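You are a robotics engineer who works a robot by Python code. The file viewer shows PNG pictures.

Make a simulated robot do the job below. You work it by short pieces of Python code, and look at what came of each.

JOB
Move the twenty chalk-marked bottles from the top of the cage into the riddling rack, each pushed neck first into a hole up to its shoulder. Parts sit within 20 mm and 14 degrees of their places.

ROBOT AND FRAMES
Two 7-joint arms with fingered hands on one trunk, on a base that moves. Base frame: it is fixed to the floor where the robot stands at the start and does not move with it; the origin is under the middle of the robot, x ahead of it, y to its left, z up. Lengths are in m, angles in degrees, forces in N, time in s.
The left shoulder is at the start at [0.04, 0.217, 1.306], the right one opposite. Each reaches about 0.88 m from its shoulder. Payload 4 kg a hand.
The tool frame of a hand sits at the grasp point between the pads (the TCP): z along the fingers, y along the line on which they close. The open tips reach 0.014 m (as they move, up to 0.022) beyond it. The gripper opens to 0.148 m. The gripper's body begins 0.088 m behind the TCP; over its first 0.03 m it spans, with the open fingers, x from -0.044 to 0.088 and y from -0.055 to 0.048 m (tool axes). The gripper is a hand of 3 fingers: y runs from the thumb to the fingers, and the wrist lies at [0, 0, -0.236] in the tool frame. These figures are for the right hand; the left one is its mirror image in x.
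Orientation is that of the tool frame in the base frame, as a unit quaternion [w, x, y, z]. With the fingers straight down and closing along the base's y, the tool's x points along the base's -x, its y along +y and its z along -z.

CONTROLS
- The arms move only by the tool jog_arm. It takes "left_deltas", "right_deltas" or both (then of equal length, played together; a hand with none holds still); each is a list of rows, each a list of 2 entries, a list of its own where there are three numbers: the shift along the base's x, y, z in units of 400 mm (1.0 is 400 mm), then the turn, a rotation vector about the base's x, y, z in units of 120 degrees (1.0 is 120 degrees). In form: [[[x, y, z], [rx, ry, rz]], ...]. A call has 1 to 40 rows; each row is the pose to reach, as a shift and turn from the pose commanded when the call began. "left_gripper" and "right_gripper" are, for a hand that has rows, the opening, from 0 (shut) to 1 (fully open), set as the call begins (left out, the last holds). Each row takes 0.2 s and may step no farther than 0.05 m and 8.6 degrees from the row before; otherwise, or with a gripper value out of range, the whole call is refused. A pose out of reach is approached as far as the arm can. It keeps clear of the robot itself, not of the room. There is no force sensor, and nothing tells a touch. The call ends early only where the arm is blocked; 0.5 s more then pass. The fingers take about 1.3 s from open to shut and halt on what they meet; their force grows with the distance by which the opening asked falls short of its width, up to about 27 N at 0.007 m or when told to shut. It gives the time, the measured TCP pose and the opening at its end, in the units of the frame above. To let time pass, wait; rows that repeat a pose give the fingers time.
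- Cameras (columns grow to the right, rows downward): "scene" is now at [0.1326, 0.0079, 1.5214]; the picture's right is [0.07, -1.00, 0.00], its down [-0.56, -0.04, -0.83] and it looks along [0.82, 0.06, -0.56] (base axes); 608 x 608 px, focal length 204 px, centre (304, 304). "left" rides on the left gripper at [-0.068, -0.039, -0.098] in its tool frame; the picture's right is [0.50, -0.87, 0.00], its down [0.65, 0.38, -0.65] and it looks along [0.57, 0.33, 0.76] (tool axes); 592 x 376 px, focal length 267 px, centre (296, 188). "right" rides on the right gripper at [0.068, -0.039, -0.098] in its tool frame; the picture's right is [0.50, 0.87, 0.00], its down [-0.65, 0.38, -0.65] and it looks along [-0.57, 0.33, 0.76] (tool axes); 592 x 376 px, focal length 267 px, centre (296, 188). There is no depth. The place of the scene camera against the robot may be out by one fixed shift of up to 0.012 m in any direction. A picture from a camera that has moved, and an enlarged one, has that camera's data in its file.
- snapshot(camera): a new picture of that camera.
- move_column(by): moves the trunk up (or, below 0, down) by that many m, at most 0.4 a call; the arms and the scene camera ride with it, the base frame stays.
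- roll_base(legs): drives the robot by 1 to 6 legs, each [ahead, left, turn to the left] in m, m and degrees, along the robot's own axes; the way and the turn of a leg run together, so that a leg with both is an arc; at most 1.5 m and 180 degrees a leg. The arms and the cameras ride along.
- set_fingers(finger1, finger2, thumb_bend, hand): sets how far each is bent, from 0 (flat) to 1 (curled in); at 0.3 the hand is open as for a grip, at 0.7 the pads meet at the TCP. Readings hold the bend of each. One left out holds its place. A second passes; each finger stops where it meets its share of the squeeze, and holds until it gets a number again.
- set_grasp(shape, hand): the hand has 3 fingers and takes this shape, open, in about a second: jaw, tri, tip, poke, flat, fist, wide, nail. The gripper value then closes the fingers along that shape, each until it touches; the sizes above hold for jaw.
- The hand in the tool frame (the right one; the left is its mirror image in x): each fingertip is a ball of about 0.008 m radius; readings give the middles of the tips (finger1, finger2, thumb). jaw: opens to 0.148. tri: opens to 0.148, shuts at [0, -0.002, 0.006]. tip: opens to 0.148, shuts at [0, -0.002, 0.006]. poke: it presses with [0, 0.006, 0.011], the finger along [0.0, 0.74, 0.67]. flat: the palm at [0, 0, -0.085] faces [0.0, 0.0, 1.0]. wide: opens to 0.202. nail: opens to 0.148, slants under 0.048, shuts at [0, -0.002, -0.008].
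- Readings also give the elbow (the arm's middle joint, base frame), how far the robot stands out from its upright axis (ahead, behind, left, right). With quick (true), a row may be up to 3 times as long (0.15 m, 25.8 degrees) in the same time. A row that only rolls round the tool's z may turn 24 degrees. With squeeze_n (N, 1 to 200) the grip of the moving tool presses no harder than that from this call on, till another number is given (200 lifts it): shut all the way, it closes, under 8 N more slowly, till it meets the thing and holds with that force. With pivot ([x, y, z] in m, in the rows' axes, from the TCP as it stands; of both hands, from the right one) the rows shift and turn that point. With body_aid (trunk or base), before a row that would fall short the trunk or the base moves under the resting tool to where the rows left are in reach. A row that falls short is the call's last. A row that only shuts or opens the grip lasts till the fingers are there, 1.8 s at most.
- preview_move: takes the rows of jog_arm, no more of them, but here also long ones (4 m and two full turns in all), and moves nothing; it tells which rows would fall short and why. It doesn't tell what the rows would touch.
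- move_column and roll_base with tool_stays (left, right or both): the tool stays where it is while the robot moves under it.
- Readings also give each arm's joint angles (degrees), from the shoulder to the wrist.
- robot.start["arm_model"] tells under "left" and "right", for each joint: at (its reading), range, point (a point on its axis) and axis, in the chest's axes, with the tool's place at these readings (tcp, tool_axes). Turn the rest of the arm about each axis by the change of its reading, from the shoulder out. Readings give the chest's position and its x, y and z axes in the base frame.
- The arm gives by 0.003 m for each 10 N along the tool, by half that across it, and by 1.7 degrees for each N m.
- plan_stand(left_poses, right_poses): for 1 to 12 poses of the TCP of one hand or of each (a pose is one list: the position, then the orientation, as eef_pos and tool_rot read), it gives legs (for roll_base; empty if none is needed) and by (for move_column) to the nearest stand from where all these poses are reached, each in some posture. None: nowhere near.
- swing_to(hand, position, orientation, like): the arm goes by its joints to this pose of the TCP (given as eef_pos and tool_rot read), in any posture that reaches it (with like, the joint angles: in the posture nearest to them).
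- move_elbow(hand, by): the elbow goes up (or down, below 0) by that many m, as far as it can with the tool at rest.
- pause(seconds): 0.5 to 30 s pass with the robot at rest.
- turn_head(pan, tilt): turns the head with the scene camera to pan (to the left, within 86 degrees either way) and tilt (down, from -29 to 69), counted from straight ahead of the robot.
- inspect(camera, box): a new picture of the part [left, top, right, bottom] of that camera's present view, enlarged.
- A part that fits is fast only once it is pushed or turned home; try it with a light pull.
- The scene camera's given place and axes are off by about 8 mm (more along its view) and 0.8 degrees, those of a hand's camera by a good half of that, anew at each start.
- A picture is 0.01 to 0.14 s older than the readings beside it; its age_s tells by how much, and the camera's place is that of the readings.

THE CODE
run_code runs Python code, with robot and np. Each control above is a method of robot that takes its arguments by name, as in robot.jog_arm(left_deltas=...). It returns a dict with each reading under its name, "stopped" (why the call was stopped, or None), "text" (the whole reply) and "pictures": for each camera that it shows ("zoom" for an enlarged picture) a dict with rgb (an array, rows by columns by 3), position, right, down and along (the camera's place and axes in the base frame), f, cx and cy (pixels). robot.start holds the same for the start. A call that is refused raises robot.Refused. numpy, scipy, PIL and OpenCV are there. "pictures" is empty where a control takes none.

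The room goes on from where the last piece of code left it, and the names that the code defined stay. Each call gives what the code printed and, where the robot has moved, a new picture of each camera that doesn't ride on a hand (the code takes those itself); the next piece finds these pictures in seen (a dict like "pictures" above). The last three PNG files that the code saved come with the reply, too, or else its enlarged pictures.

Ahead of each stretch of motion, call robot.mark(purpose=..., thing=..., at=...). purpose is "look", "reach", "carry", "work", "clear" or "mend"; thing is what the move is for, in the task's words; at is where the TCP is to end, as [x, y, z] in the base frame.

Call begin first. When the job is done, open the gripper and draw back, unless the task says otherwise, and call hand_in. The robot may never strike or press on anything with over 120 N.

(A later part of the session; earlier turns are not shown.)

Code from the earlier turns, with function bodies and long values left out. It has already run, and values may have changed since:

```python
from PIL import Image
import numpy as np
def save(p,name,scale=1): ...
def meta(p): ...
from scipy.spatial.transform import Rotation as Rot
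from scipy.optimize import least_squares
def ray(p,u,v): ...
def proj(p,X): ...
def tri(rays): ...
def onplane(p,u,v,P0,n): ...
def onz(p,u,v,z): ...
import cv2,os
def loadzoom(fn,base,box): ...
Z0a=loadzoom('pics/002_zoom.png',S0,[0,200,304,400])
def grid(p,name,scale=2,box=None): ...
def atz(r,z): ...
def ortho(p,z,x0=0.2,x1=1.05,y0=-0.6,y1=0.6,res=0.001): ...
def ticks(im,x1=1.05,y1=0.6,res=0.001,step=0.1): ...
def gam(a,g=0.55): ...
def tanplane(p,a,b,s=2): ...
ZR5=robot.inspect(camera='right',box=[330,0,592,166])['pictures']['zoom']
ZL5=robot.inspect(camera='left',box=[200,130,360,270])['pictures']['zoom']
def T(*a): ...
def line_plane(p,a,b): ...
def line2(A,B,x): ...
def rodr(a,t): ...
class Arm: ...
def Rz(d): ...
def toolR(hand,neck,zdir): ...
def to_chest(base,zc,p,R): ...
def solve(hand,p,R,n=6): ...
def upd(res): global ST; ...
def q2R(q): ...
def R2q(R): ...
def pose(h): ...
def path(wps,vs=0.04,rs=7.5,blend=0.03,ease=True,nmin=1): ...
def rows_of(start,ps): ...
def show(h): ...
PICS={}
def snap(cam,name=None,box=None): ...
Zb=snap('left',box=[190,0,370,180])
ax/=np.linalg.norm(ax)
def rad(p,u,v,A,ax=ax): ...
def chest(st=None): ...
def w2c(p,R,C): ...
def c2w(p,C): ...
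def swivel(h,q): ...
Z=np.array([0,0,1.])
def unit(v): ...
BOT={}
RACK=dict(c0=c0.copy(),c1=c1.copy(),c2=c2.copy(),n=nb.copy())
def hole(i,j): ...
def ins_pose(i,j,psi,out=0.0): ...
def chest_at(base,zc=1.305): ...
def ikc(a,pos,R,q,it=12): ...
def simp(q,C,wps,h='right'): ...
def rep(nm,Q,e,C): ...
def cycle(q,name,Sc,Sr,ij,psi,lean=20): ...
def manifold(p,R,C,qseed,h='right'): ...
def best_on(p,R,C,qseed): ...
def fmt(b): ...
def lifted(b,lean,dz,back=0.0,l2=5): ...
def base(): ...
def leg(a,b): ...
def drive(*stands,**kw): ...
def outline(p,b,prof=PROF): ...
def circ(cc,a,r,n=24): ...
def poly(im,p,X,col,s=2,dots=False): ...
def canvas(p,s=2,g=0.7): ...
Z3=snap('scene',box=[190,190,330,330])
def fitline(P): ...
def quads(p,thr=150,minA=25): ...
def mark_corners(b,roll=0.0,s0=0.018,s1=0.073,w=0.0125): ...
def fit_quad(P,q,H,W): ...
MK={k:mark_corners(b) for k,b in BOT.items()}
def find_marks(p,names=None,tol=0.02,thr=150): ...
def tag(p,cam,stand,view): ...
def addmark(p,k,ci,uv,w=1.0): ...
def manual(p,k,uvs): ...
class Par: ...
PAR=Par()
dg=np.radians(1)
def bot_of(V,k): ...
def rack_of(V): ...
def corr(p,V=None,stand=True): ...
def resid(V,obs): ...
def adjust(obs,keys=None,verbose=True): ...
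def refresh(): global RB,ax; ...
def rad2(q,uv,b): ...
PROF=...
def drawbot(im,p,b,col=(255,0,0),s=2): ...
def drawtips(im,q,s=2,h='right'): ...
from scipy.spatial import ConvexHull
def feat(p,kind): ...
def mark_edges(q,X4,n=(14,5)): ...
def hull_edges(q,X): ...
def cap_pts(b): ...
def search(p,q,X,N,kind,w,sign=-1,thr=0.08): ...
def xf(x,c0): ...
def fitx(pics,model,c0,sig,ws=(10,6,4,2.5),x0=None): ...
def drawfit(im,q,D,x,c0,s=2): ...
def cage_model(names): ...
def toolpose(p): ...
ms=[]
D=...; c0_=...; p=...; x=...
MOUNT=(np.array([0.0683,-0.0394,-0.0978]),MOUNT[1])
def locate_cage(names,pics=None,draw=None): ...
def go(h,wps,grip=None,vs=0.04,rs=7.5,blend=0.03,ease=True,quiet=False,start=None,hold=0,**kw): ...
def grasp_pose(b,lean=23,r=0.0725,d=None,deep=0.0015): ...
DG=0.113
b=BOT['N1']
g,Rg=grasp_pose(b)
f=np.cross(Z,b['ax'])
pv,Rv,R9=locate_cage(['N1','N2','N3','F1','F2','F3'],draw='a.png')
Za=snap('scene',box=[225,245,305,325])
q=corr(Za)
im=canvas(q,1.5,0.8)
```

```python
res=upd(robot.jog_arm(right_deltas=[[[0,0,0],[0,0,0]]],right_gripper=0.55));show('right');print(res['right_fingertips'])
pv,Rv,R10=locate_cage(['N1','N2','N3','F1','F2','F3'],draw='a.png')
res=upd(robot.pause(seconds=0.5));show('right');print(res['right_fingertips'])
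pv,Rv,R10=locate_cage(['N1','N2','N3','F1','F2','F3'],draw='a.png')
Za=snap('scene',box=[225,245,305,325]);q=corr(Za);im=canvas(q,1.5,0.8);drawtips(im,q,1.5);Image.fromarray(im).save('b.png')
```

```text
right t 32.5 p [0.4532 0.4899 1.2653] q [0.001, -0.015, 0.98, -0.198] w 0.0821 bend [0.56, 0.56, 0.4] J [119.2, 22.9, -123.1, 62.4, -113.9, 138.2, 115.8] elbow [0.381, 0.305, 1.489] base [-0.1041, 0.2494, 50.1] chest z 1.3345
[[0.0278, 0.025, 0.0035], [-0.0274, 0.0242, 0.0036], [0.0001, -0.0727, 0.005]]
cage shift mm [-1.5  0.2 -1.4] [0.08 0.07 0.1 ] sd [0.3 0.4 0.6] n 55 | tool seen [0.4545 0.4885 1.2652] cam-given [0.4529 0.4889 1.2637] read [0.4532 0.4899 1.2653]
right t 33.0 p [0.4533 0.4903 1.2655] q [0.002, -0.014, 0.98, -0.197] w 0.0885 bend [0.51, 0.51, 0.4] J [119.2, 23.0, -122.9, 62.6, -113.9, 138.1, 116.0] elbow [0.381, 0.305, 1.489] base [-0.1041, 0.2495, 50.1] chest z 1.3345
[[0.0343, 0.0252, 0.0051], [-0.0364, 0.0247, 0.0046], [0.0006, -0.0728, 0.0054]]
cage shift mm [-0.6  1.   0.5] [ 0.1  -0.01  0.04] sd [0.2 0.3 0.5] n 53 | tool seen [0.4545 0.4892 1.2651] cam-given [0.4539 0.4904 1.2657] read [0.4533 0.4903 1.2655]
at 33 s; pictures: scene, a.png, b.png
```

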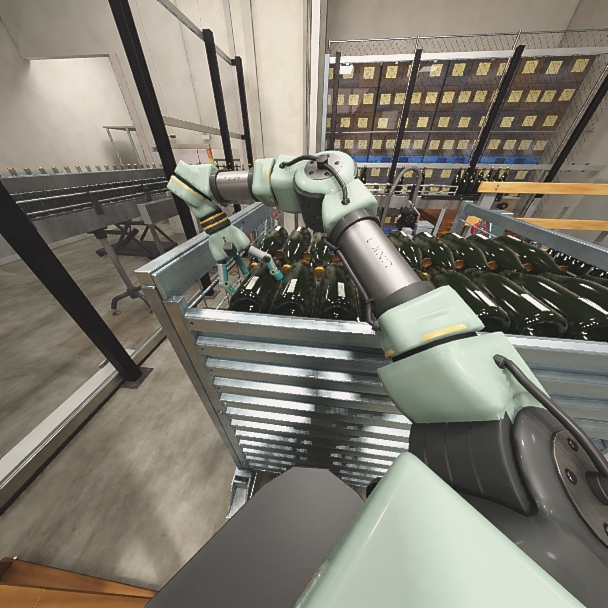

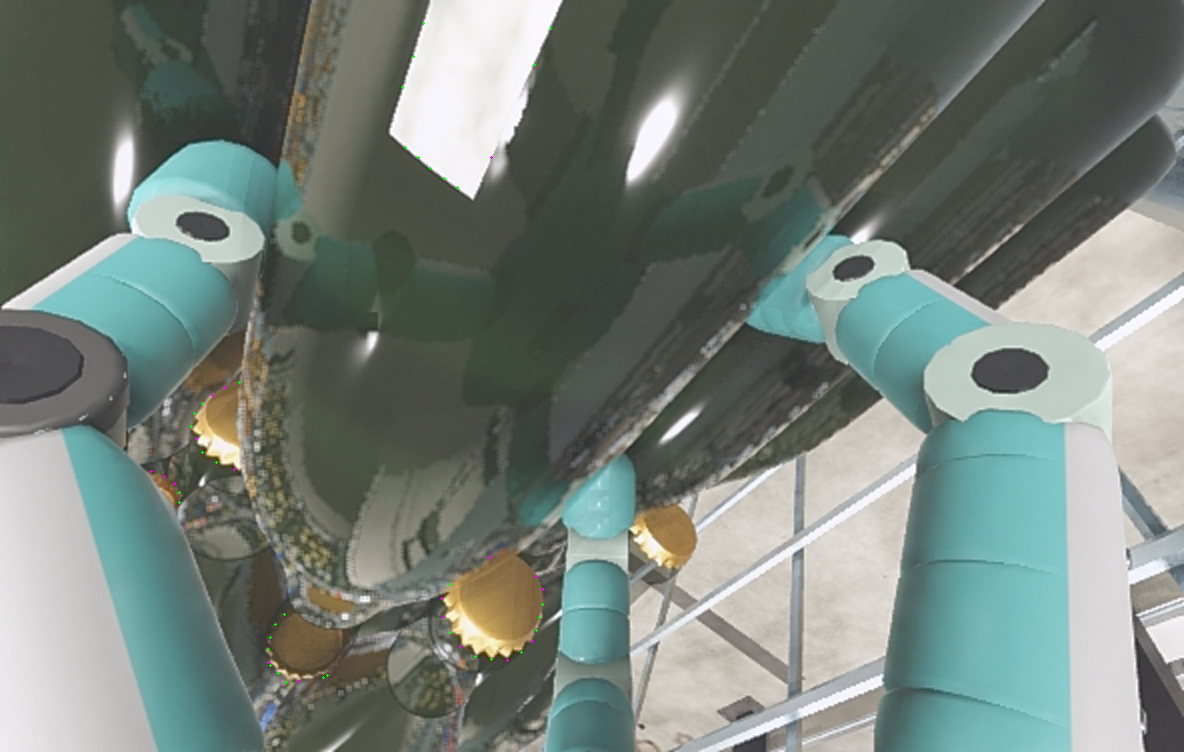

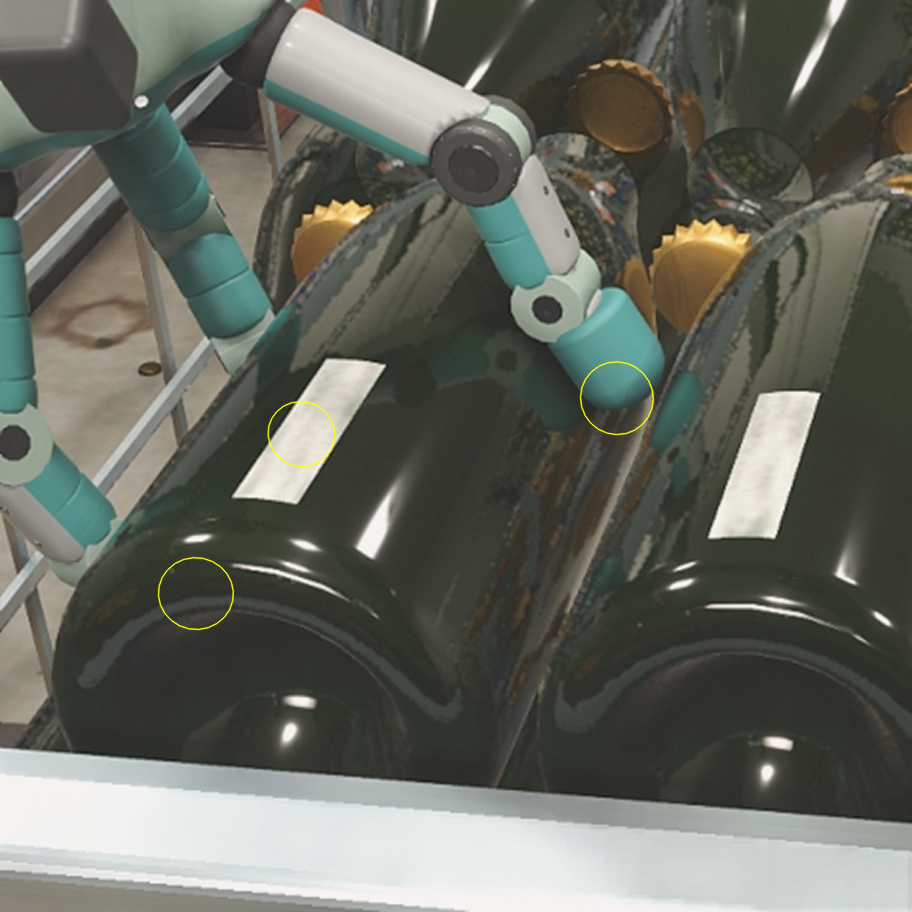

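```python
robot.mark(purpose='carry',thing='chalk-marked bottle 1 to the riddling rack',at=(hole(3,4)+RACK['n']*0.125).round(3).tolist())
p,R=pose('right')
res=go('right',[(p+Z*0.018,R)],vs=0.006,ease=False)
R11=snap('right','R11');q=corr(R11);im=canvas(q);drawbot(im,q,BOT['N1']);drawtips(im,q);Image.fromarray(im).save('a.png')
Za=snap('scene',box=[225,240,305,320]);q=corr(Za);im=canvas(q,1.5,0.8);drawtips(im,q,1.5);Image.fromarray(im).save('b.png')
```

```text
right t 34.4 p [0.4574 0.4923 1.283 ] q [0.003, -0.015, 0.98, -0.196] w 0.0867 bend [0.52, 0.52, 0.4] J [121.3, 21.8, -124.9, 60.4, -113.6, 140.1, 112.5] elbow [0.3706, 0.3074, 1.5014] base [-0.1041, 0.2494, 50.1] chest z 1.3339
  rows 4 err mm [ 4.1  2.  -0.5] deg [ 0.11 -0.09  0.14] tips [[0.0349, 0.0241, 0.0068], [-0.0351, 0.0247, 0.006], [0.0006, -0.0728, 0.0054]]
at 34 s; pictures: scene, a.png, b.png
```

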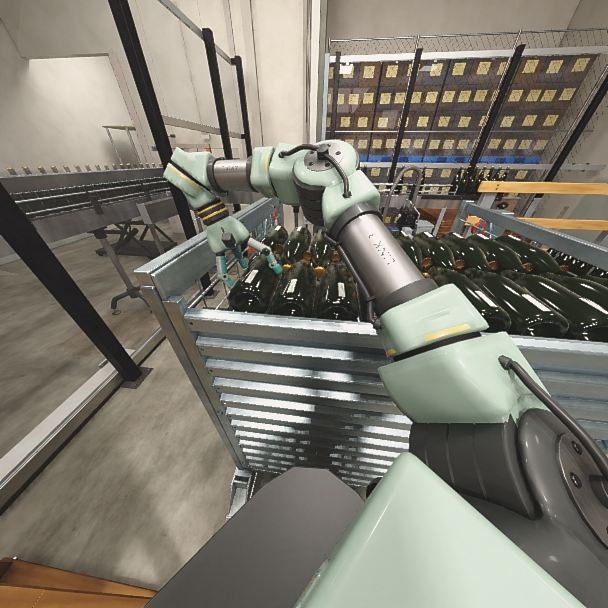

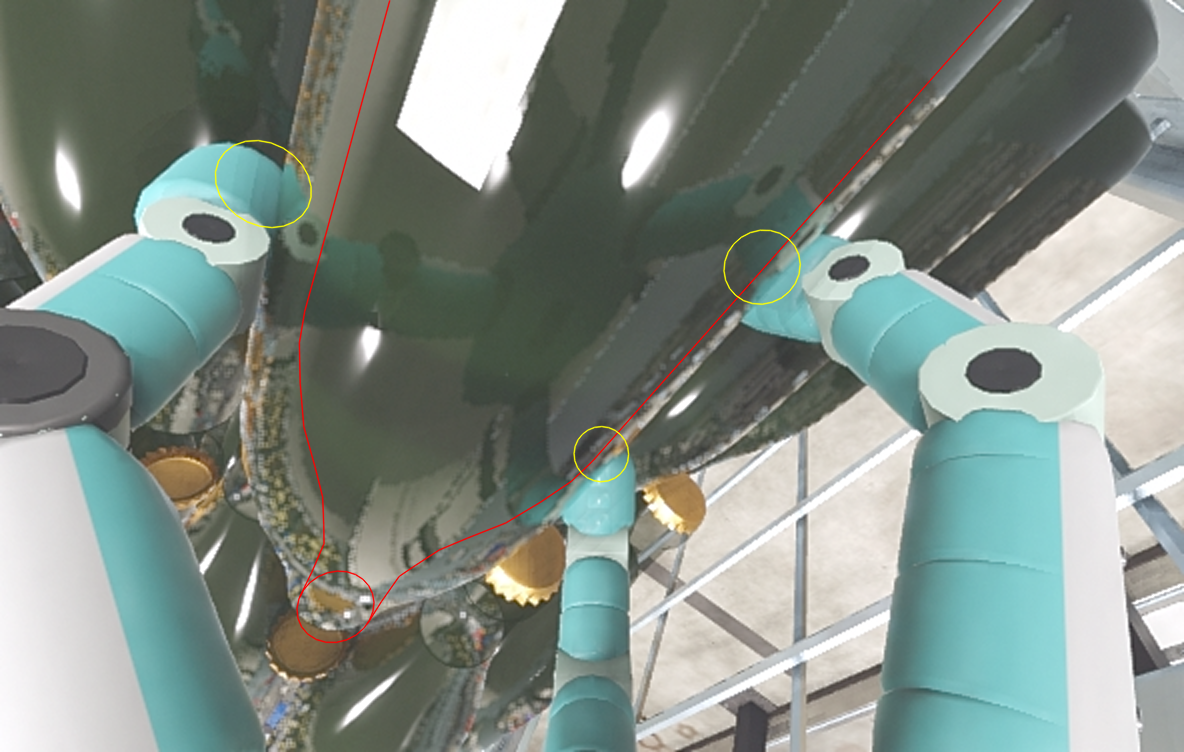

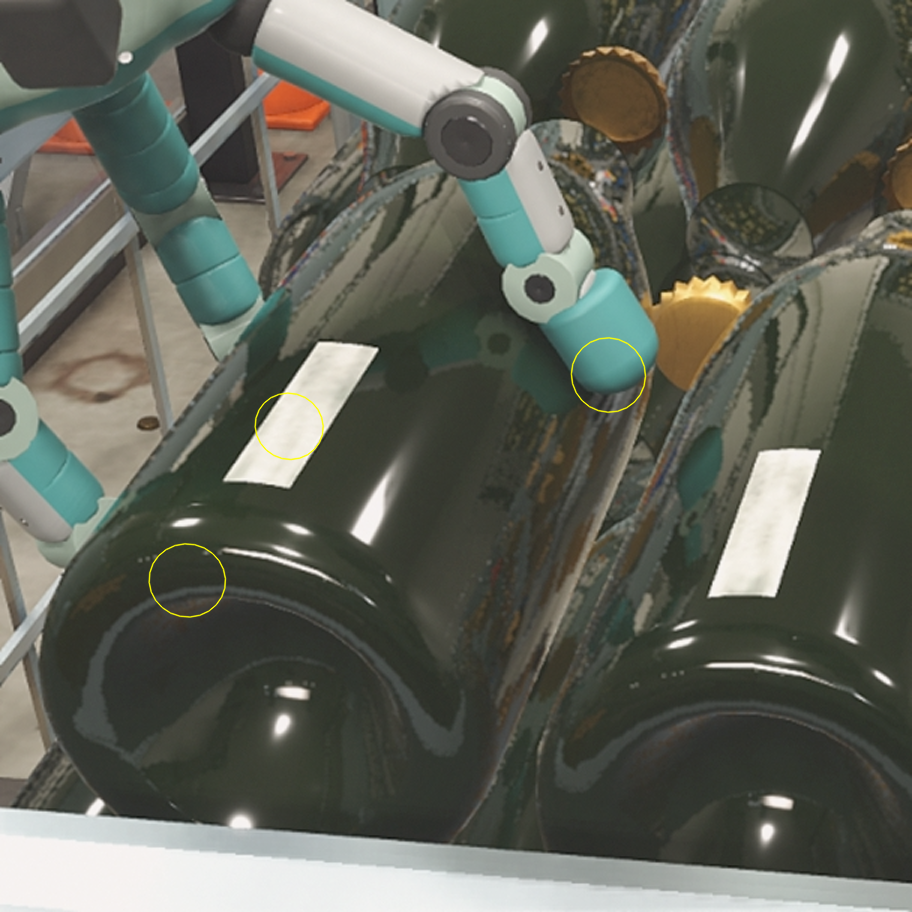

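```python
def bot_in_tool(b,tp,tR,k):
    return dict(base=tR.T@(b['base']-tp),ax=tR.T@b['ax'],mark=(MK[k]-tp)@tR)
def bot_world(h,tp,tR): return dict(base=tp+tR@h['base'],ax=tR@h['ax'],mark=tp+h['mark']@tR.T)
def sil_edges(q,b,ss):
    prof=np.stack([ss,np.interp(ss,PROF[:,0],PROF[:,1])],1);P=[];N=[]
    for X in outline(q,b,prof):
        ok=((X-q['position'])@q['along'])>0.03
        if ok.sum()<3: continue
        X=X[ok];u=proj(q,X);d=np.gradient(u,axis=0);nn=np.stack([d[:,1],-d[:,0]],1);nn/=np.linalg.norm(nn,axis=1)[:,None]
        cu=proj(q,b['base']+np.outer(ss[ok],b['ax']));nn*=np.sign(((u-cu)*nn).sum(1))[:,None];P.append(X);N.append(nn)
    return (np.vstack(P),np.vstack(N)) if P else (np.zeros((0,3)),np.zeros((0,2)))
def inhand(h,draw=None,p=None,sig=(0.002,1.2),verbose=True):
    p=p or snap('right');tp,tR=toolpose(p);b=bot_world(h,tp,tR);c0_=b['base']+b['ax']*DG
    def m(q):
        X,N=mark_edges(q,b['mark'],(24,8));X2,N2=hull_edges(q,cap_pts(b));return [(X,N,'mark',-1,0.6),(X2,N2,'cap',-1,0.6)]
    x,D,sd=fitx([p],m,c0_,[sig[0]]*3+[sig[1]*dg]*3,ws=(14,8,4,2.5));T_=xf(x,c0_)
    b2=dict(base=T_(b['base']),ax=Rot.from_rotvec(x[3:]).apply(b['ax']),mark=T_(b['mark']))
    h2=dict(base=tR.T@(b2['base']-tp),ax=tR.T@b2['ax'],mark=(b2['mark']-tp)@tR)
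    if verbose: print('in hand: moved mm',(tR.T@x[:3]*1000).round(1),'deg',np.degrees(tR.T@x[3:]).round(2),'centre',(h2['base']+h2['ax']*DG).round(4),'tip',(h2['base']+h2['ax']*0.315).round(4),'n',[len(d[1]) for d in D])
    if draw:
        q=corr(p);im=canvas(q);drawbot(im,q,b2);drawfit(im,q,D,x,c0_);Image.fromarray(im).save(draw)
    return h2,p
H0=bot_in_tool(BOT['N1'],pv,Rv,'N1');print(H0['base']+H0['ax']*DG,H0['ax'])
H1,_=inhand(H0,p=R10);H1,_=inhand(H0,p=R11)
res=upd(robot.pause(seconds=2));show('right');print(res['right_fingertips'])
H1,R12=inhand(H1,'a.png')
```

```text
[-0.0015 -0.0228  0.0019] [-1.     -0.0007 -0.0034]
in hand: moved mm [-0.3 -0.1  1. ] deg [-0.23  0.22  0.17] centre [-0.0018 -0.0229  0.0028] tip [-0.2038 -0.0236  0.0029] n [18, 15]
in hand: moved mm [0.2 0.2 1.7] deg [-0.28 -0.18  0.17] centre [-0.0013 -0.0225  0.0036] tip [-0.2033 -0.0233  0.0023] n [17, 15]
right t 36.4 p [0.4576 0.4921 1.2827] q [0.004, -0.015, 0.98, -0.197] w 0.0867 bend [0.52, 0.52, 0.4] J [121.4, 21.8, -124.9, 60.6, -113.6, 140.1, 112.6] elbow [0.3706, 0.3074, 1.5014] base [-0.1041, 0.2495, 50.1] chest z 1.3339
[[0.0349, 0.0241, 0.0068], [-0.0351, 0.0247, 0.006], [0.0006, -0.0728, 0.0054]]
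in hand: moved mm [-0.3  0.   0.4] deg [-0.05 -0.11 -0.04] centre [-0.0016 -0.0225  0.004 ] tip [-0.2036 -0.0231  0.0023] n [18, 15]
at 36 s; pictures: scene, a.png
```

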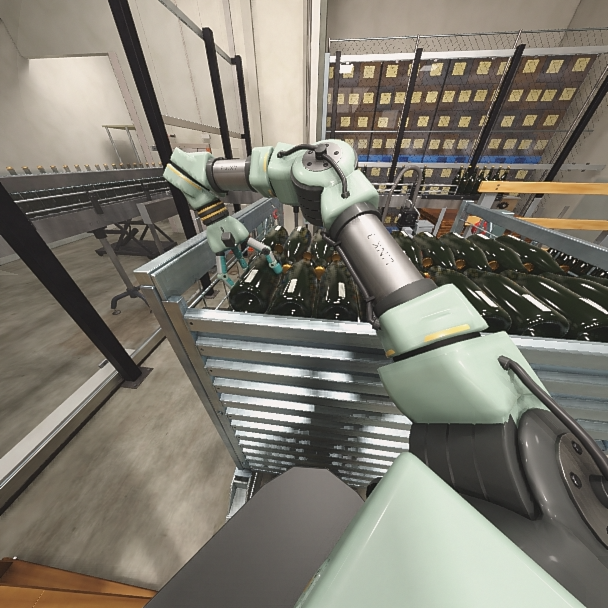

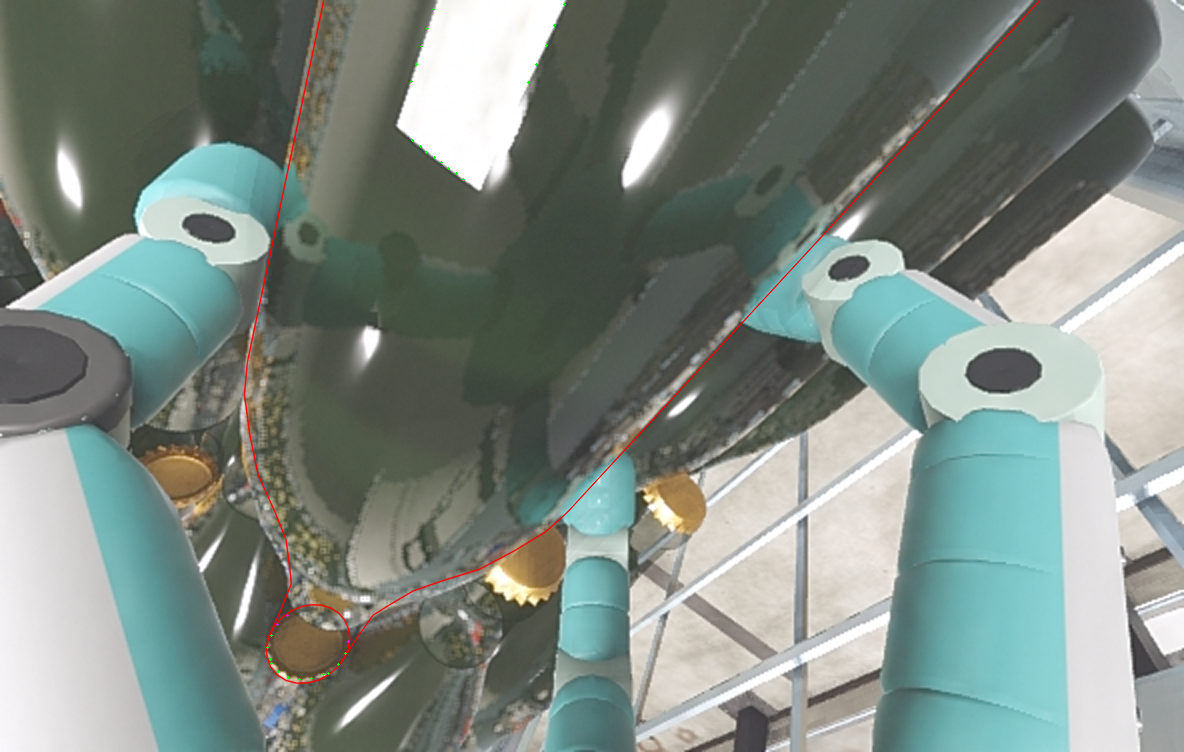

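```python
p,R=pose('right')
res=go('right',[(p+Z*0.048,R)],vs=0.049,ease=False)
H2,R13=inhand(H1,'a.png')
```

```text
right t 37.2 p [0.4538 0.4917 1.3393] q [0.003, -0.015, 0.98, -0.196] w 0.0725 bend [0.63, 0.6, 0.48] J [126.7, 16.7, -132.9, 51.7, -112.5, 147.5, 99.0] elbow [0.3405, 0.319, 1.534] base [-0.1041, 0.2495, 50.1] chest z 1.3348
  rows 1 err mm [-3.8 -0.4  8.6] deg [ 0.11  0.11 -0.02] tips [[0.0188, 0.0153, 0.0014], [-0.0216, 0.0183, 0.0024], [0.0004, -0.0527, 0.0067]]
in hand: moved mm [ 0.1 -1.2  0.1] deg [-0.    0.14  1.48] centre [-0.0015 -0.0237  0.0042] tip [-0.2034 -0.0295  0.0029] n [9]
at 37 s; pictures: scene, a.png
```

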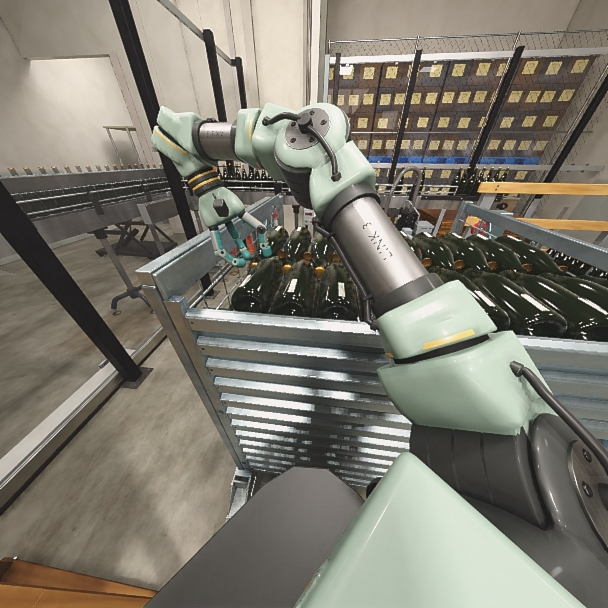

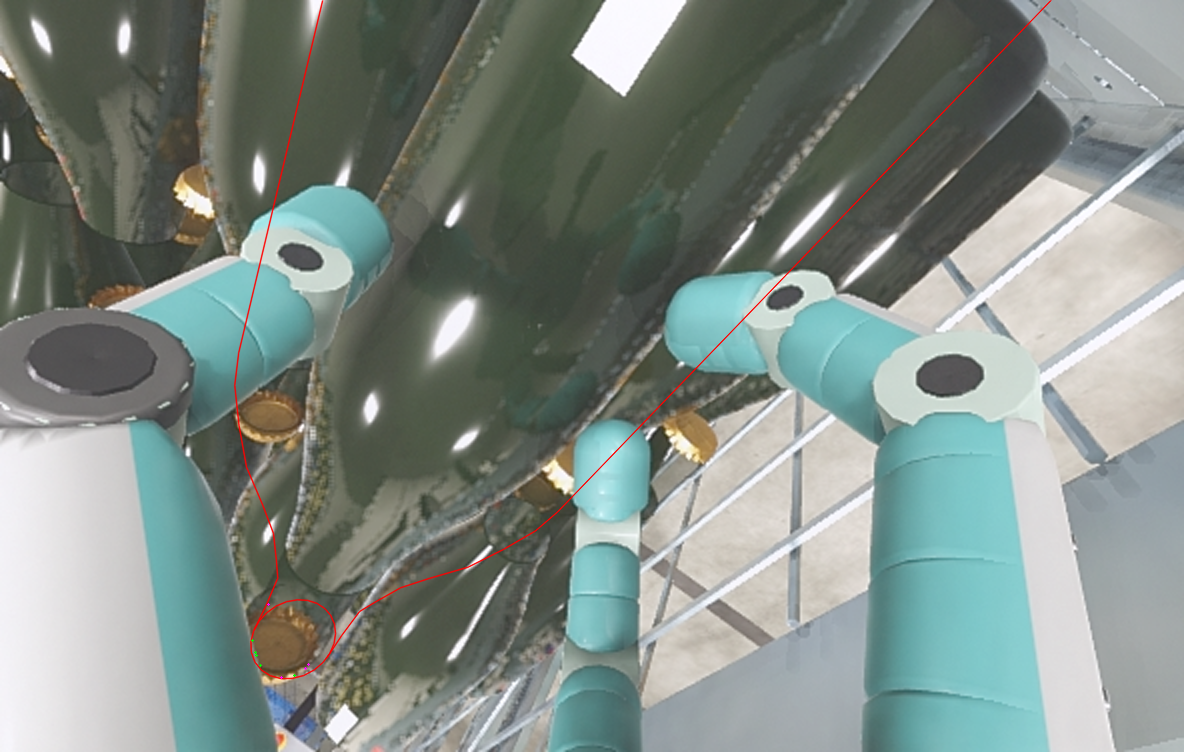

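```python
robot.mark(purpose='mend',thing='chalk-marked bottle 1, slipped back into its groove',at=[0.454,0.492,1.339])
res=upd(robot.jog_arm(right_deltas=[[[0,0,0],[0,0,0]]],right_gripper=1.0));show('right');print(res['right_fingertips'])
R14=snap('right','R14');q=corr(R14);im=canvas(q)
for k in ('N1','N2','F1','F2'): drawbot(im,q,BOT[k])
Image.fromarray(im).save('a.png')
Za=snap('scene',box=[215,220,325,330]);q=corr(Za);im=canvas(q,1.5,0.8);drawtips(im,q,1.5);Image.fromarray(im).save('b.png')
```

```text
right t 39.5 p [0.4547 0.4893 1.3312] q [0.001, -0.014, 0.98, -0.197] w 0.1476 bend [0.3, 0.3, 0.3] J [126.1, 17.7, -131.8, 53.3, -112.6, 146.4, 101.0] elbow [0.3484, 0.3157, 1.526] base [-0.1041, 0.2495, 50.1] chest z 1.3325
[[0.0713, 0.0413, 0.0071], [-0.0709, 0.0414, 0.0056], [0.0007, -0.0816, 0.0058]]
at 39 s; pictures: scene, a.png, b.png
```

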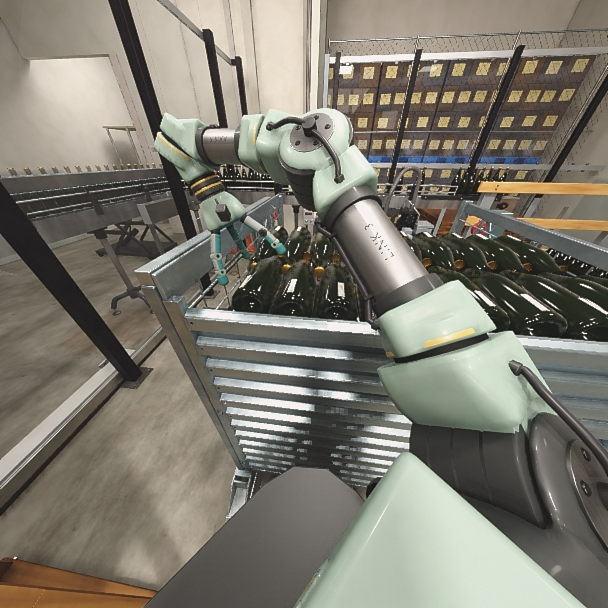

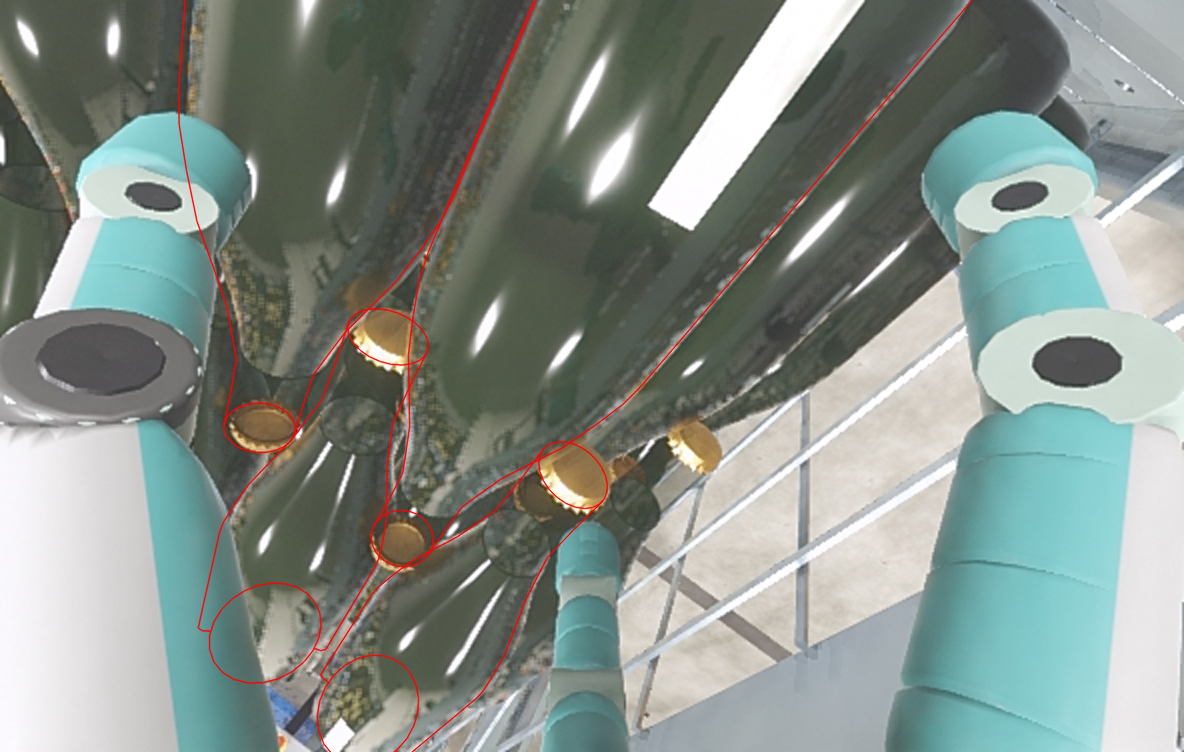

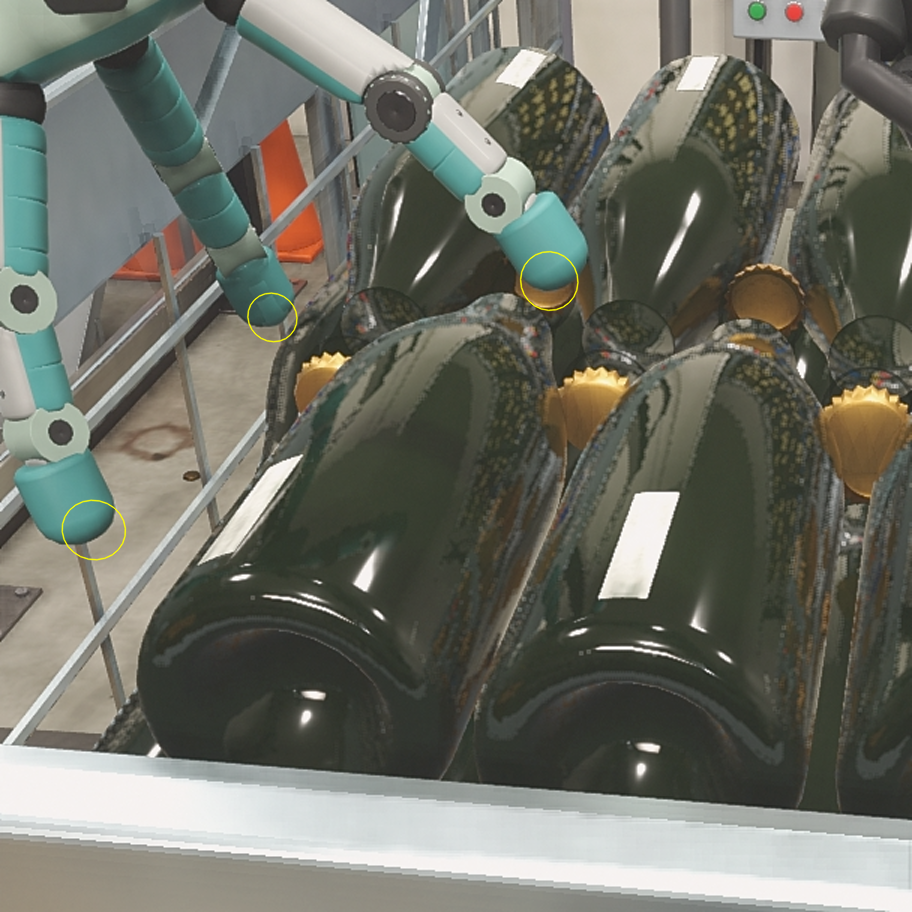

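```python
tag(ZR5,'right',0,'R0');tag(Zb,'left',0,'L1');tag(ZL5,'left',0,'L0')
def lp(p,a,b,s):
    q=corr(p);o,d1=ray(q,a[0]/s,a[1]/s);o,d2=ray(q,b[0]/s,b[1]/s);return o,unit(np.cross(d1,d2))
def atY(Ls,y):
    M=np.array([[n[0],n[2]] for o,n in Ls]);v=np.array([n@o-n[1]*y for o,n in Ls]);x=np.linalg.lstsq(M,v,rcond=None)[0];return x.round(4),(M@x-v).round(4)
inner=[lp(ZR5,(0,272),(660,675),2),lp(Zb,(727,0),(950,752),2),lp(Z3,(0,768),(912,840),1.5),lp(Z0a,(0,588+200),(1216,632+200),2)]
outer=[lp(ZR5,(0,125),(640,535),2),lp(Zb,(612,0),(880,752),2),lp(Z3,(0,822),(912,895),1.5),lp(Z0a,(0,641+200),(1216,700+200),2),lp(ZL5,(0,478),(910,0),2)]
for y in (0.4,0.2,0.0): print(y,'inner',atY(inner,y),'outer',atY(outer,y))
print({k:BOT[k]['base'].round(4).tolist() for k in BOT})
Za=snap('scene',box=[170,270,290,390]);Image.fromarray(canvas(Za,1.5,0.9)).save('a.png')
Zc_=snap('right',box=[380,0,592,135]);Image.fromarray(canvas(Zc_,2,0.7)).save('b.png')
```

```text
0.4 inner (array([0.3355, 1.2733]), array([-0.0004, -0.0003,  0.0002, -0.0004])) outer (array([0.3124, 1.2683]), array([ 0.0035,  0.0008,  0.002 , -0.0003,  0.0018]))
0.2 inner (array([0.3404, 1.2749]), array([-0.0006, -0.0004,  0.0003, -0.0005])) outer (array([0.3183, 1.2685]), array([ 0.0023,  0.0005,  0.0031, -0.002 ,  0.0016]))
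0.0 inner (array([0.3452, 1.2765]), array([-0.0007, -0.0004,  0.0004, -0.0006])) outer (array([0.3243, 1.2686]), array([ 0.0012,  0.0002,  0.0041, -0.0037,  0.0014]))
{'N1': [0.3437, 0.4642, 1.2722], 'F1': [0.858, 0.5257, 1.2722], 'N2': [0.3444, 0.3688, 1.2722], 'F2': [0.8617, 0.4304, 1.2722], 'N3': [0.3453, 0.2737, 1.2722], 'F3': [0.8627, 0.3359, 1.2722], 'N4': [0.3479, 0.1791, 1.2722], 'F4': [0.8681, 0.241, 1.2722], 'N5': [0.3507, 0.0841, 1.2722], 'F5': [0.8681, 0.1458, 1.2722], 'N6': [0.3568, -0.0109, 1.2722], 'F6': [0.8695, 0.0507, 1.2722], 'N7': [0.3578, -0.1058, 1.2722], 'F7': [0.8723, -0.0443, 1.2722], 'N8': [0.3616, -0.201, 1.2722], 'F8': [0.8759, -0.1397, 1.2722], 'N9': [0.3619, -0.2965, 1.2722], 'F9': [0.8798, -0.2349, 1.2722], 'N10': [0.3638, -0.3915, 1.2722], 'F10': [0.8817, -0.3294, 1.2722]}
at 39 s; pictures: a.png, b.png
```

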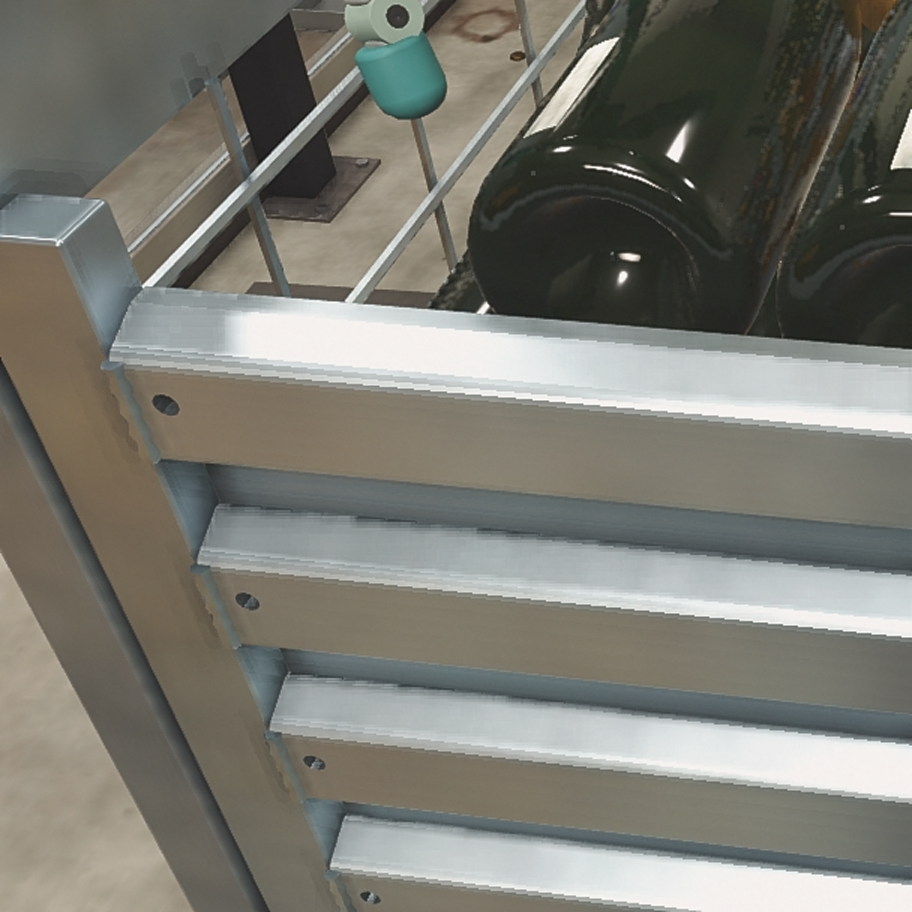

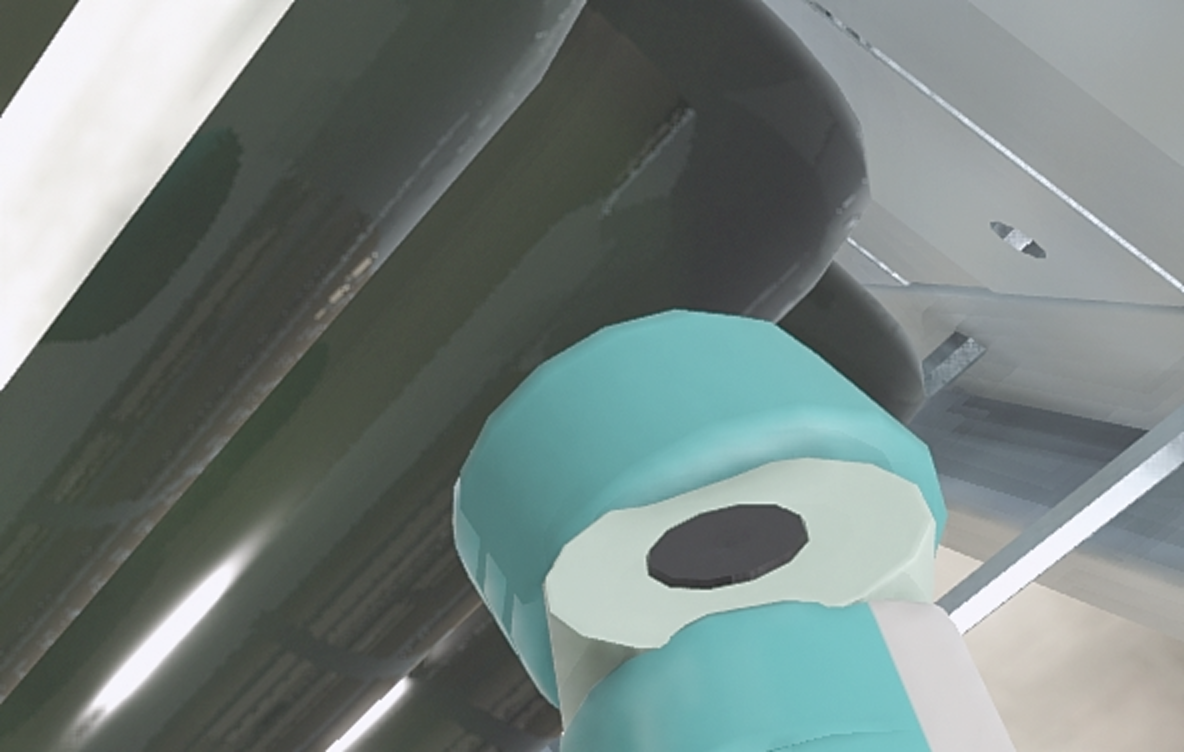

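```python
def refit_bottle(k,p,rolls=(0,),shifts=(0,)):
    b=BOT[k];best=None
    for ro in rolls:
        for sh in shifts:
            bb=dict(base=b['base']+b['ax']*sh,ax=b['ax']);X4=mark_corners(bb,b['roll']+ro*dg,0.018,PAR.v['dims'][0],PAR.v['dims'][1]);q=corr(p)
            X,N=mark_edges(q,X4,(24,8));e,ok=search(p,q,X,N,'mark',4);sc=ok.sum()-0.1*np.abs(((proj(q,X)-e)*N).sum(1))[ok].sum()
            if best is None or sc>best[0]:best=(sc,ro,sh)
    return best
pv,Rv,p=locate_cage(['N2','N3','F1','F2','F3'])
p2=dict(p);dv=pv-toolpose(p)[0];p2['position']=np.array(p['position'])+dv
bst=refit_bottle('N1',p2,np.arange(0,45,1.0),np.arange(-0.002,0.014,0.001));print(bst)
PAR.v['N1']=PAR.v['N1']+np.array([bst[2],0,0,bst[1]*dg]);refresh()
pv,Rv,p=locate_cage(['N1','N2','N3','F1','F2','F3'],draw='a.png')
def rail_x(y): return 0.3452-0.0243*y
RAILZ=1.275
def bpose(b,s_ref,off,pitch,yaw=0):
    """bottle pose: axis point s_ref moved by off=(along,free,up); pitch neck down; yaw turns the base end to the free side"""
    a=b['ax'];f=np.cross(Z,a);Rm=Rot.from_rotvec(-Z*np.radians(yaw)).as_matrix()@Rot.from_rotvec(f*np.radians(pitch)).as_matrix()
    cc=b['base']+a*s_ref;c2=cc+a*off[0]+f*off[1]+Z*off[2]
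    return Rm,cc,c2
def moved(b,mv): Rm,cc,c2=mv;return dict(base=c2+Rm@(b['base']-cc),ax=Rm@b['ax'])
def carry(g,R,mv): Rm,cc,c2=mv;return c2+Rm@(g-cc),Rm@R
def clear_report(b2,b0,tagn=''):
    a=b0['ax'];f=np.cross(Z,a);ss=np.arange(0.0,0.3151,0.003);rr=np.interp(ss,PROF[:,0],PROF[:,1]);X=b2['base']+np.outer(ss,b2['ax'])
    th=np.linspace(0,2*np.pi,72,endpoint=False);u=unit(np.cross(b2['ax'],Z));w=np.cross(b2['ax'],u)
    S=(X[:,None]+rr[:,None,None]*(np.cos(th)[None,:,None]*u+np.sin(th)[None,:,None]*w)).reshape(-1,3);si=np.repeat(ss,72)
    def db(base,axx):
        t=(S-base)@axx;d=np.linalg.norm(S-base-np.outer(t,axx),axis=1)-np.interp(t,PROF[:,0],PROF[:,1]);e=np.maximum(np.maximum(-t,t-0.315),0);d=np.where(e>0,np.hypot(np.maximum(d,0),e),d);i=d.argmin();return '%.1f@%.2f'%(d[i]*1000,si[i])
    o=b0['base']-Z*0.0734;dx=S[:,0]-rail_x(S[:,1]);dz=S[:,2]-RAILZ;dxx=np.maximum(dx,-0.028-dx)
    dr=np.where((dxx>0)&(dz>0),np.hypot(dxx,dz),np.maximum(dxx,dz));i=dr.argmin()
    print(tagn,'rail %.1f@%.2f'%(dr[i]*1000,si[i]),'lowL',db(o+f*0.0475,a),'lowR',db(o-f*0.0475,a),'lowFar',db(o+a*0.5178,-a),'farL',db(b0['base']+a*0.5178+f*0.0475,-a),'farR',db(b0['base']+a*0.5178-f*0.0475,-a),'nb',db(b0['base']-f*0.095,a))
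b0=dict(base=BOT['N1']['base']-BOT['N1']['ax']*0.008,ax=ax)
for off,pt,yw in (((0,0,0.0),0,0),((0,0,0.02),3,0),((0,0.0,0.028),8,0),((0,0.002,0.033),12,1),((-0.03,0.008,0.034),14,4),((-0.06,0.014,0.035),16,6),((-0.06,0.014,0.028),19.5,6),((-0.06,0.014,0.027),21,6),((-0.075,0.016,0.032),22,7),((-0.045,0.016,0.024),18.5,7)):
    clear_report(moved(b0,bpose(b0,0.113,off,pt,yw)),b0,str((off,pt,yw)))
```

```text
cage shift mm [ 1.4  1.5 -1.2] [ 0.01  0.06 -0.13] sd [1.  0.8 1. ] n 82 | tool seen [0.4541 0.4882 1.332 ] cam-given [0.4554 0.4896 1.3307] read [0.4547 0.4893 1.3312]
(np.float64(50.199999999999974), np.float64(27.0), np.float64(0.009))
cage shift mm [ 1.2  1.6 -0.9] [ 0.03 -0.01 -0.15] sd [0.3 0.3 0.8] n 126 | tool seen [0.4542 0.4881 1.3316] cam-given [0.4554 0.4896 1.3307] read [0.4547 0.4893 1.3312]
((0, 0, 0.0), 0, 0) rail 10.6@0.00 lowL 0.1@0.02 lowR 0.1@0.02 lowFar 23.4@0.20 farL -1.4@0.32 farR -1.4@0.32 nb 7.6@0.02
((0, 0, 0.02), 3, 0) rail 9.0@0.00 lowL 16.0@0.15 lowR 16.0@0.15 lowFar 34.3@0.32 farL -0.3@0.32 farR -0.3@0.32 nb 9.4@0.14
((0, 0.0, 0.028), 8, 0) rail 8.6@0.00 lowL 20.6@0.15 lowR 20.6@0.15 lowFar 25.9@0.32 farL -0.7@0.32 farR -0.7@0.32 nb 10.5@0.14
((0, 0.002, 0.033), 12, 1) rail 15.6@0.01 lowL 22.0@0.16 lowR 23.2@0.16 lowFar 18.4@0.32 farL 1.5@0.21 farR -0.7@0.32 nb 12.7@0.15
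((-0.03, 0.008, 0.034), 14, 4) rail 9.3@0.03 lowL 19.6@0.17 lowR 23.2@0.19 lowFar 22.1@0.32 farL 8.9@0.23 farR 6.3@0.32 nb 16.5@0.16
((-0.06, 0.014, 0.035), 16, 6) rail 4.9@0.06 lowL 17.1@0.19 lowR 23.7@0.19 lowFar 21.2@0.32 farL 16.5@0.26 farR 13.6@0.31 nb 21.1@0.16
((-0.06, 0.014, 0.028), 19.5, 6) rail 1.7@0.06 lowL 7.1@0.19 lowR 13.8@0.22 lowFar 2.9@0.32 farL 20.8@0.26 farR 19.7@0.27 nb 19.4@0.16
((-0.06, 0.014, 0.027), 21, 6) rail 2.0@0.06 lowL 4.6@0.19 lowR 11.1@0.22 lowFar -2.9@0.32 farL 22.9@0.26 farR 22.3@0.27 nb 19.2@0.16
((-0.075, 0.016, 0.032), 22, 7) rail 1.8@0.08 lowL 7.7@0.19 lowR 7.4@0.32 lowFar -0.9@0.32 farL 27.9@0.28 farR 22.9@0.29 nb 21.3@0.16
((-0.045, 0.016, 0.024), 18.5, 7) rail 1.5@0.04 lowL 4.2@0.19 lowR 12.5@0.20 lowFar 2.1@0.32 farL 15.0@0.24 farR 16.6@0.25 nb 20.3@0.16
at 39 s; pictures: a.png
```

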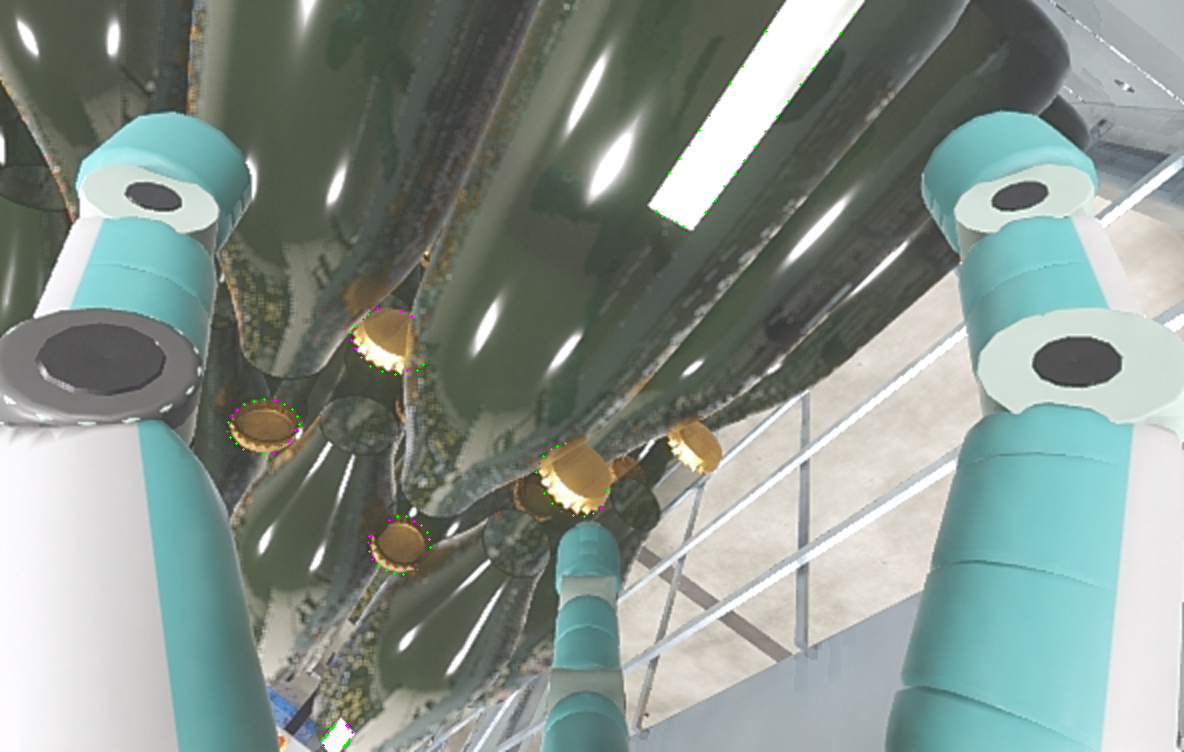

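```python
pr=snap('right');tp,tR=toolpose(pr);q=corr(pr)
Zh=snap('scene',box=[190,170,310,290]);qh=corr(Zh);im=canvas(qh,1.5,0.8);drawtips(im,qh,1.5);Image.fromarray(im).save('a.png')
def tool_on_x(p,u,v,x):
    tp,tR=toolpose(p);X=onplane(corr(p),u,v,tp+tR[:,0]*x,tR[:,0]);return (tR.T@(X-tp)).round(4)
for nm,p,big,small in (('open',PICS['R14'],(100,358),(154,197)),('0.905',PICS['R2'],(65,360),(179,207)),('grip',PICS['R11'],(22,366),(208,228)),('grip1',PICS['R4'],(58,360),(203,218)),('shut',PICS['R6'],(176,359),(406,311))):
    print(nm,'big',[tool_on_x(p,big[0]/2,big[1]/2,x) for x in (0.011,0.014)],'small',[tool_on_x(p,small[0]/2,small[1]/2,x) for x in (0.010,0.012)],p['st']['right_fingertips'][2])
Zs_=dict(Zh);Zs_['f']=Zh['f']*120/110;Zs_['cx']=(304-215)*608/110;Zs_['cy']=(304-220)*608/110
for uv,us in (((100,358),(398,108)),((154,197),(492,204)),((1077,361),(27,299)),((1020,196),(60,432))):
    X,e=tri([ray(q,uv[0]/2,uv[1]/2),ray(corr(Zs_),us[0]/1.5,us[1]/1.5)]);print((tR.T@(X-tp)).round(4),np.round(e,4))
```

```text
open big [array([ 0.011 , -0.0633, -0.0549]), array([ 0.014 , -0.0618, -0.0572])] small [array([ 0.01  , -0.0748, -0.025 ]), array([ 0.012 , -0.0734, -0.0275])] [0.0007, -0.0816, 0.0058]
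0.905 big [array([ 0.011 , -0.0656, -0.056 ]), array([ 0.014 , -0.0641, -0.0583])] small [array([ 0.01  , -0.072 , -0.0242]), array([ 0.012 , -0.0708, -0.0267])] [0.001, -0.0747, 0.0063]
grip big [array([ 0.011 , -0.0674, -0.0587]), array([ 0.014 , -0.0658, -0.0608])] small [array([ 0.01  , -0.0671, -0.0266]), array([ 0.012 , -0.066 , -0.0291])] [0.0006, -0.0728, 0.0054]
grip1 big [array([ 0.011 , -0.0658, -0.0567]), array([ 0.014 , -0.0642, -0.059 ])] small [array([ 0.01  , -0.0686, -0.0249]), array([ 0.012 , -0.0674, -0.0275])] [0.0001, -0.0761, 0.006]
shut big [array([ 0.011 , -0.0579, -0.0517]), array([ 0.014 , -0.0568, -0.0542])] small [array([ 0.01  , -0.0383, -0.0262]), array([ 0.012 , -0.0383, -0.0287])] [0.0003, -0.0257, 0.0006]
[ 0.0061 -0.0659 -0.0519] [0.0008 0.0008]
[ 0.0058 -0.0779 -0.0202] [0.0006 0.0006]
[ 0.0612  0.0261 -0.0532] [0.0005 0.0005]
[ 0.071   0.0333 -0.0211] [0.0003 0.0003]
at 39 s; pictures: a.png
```

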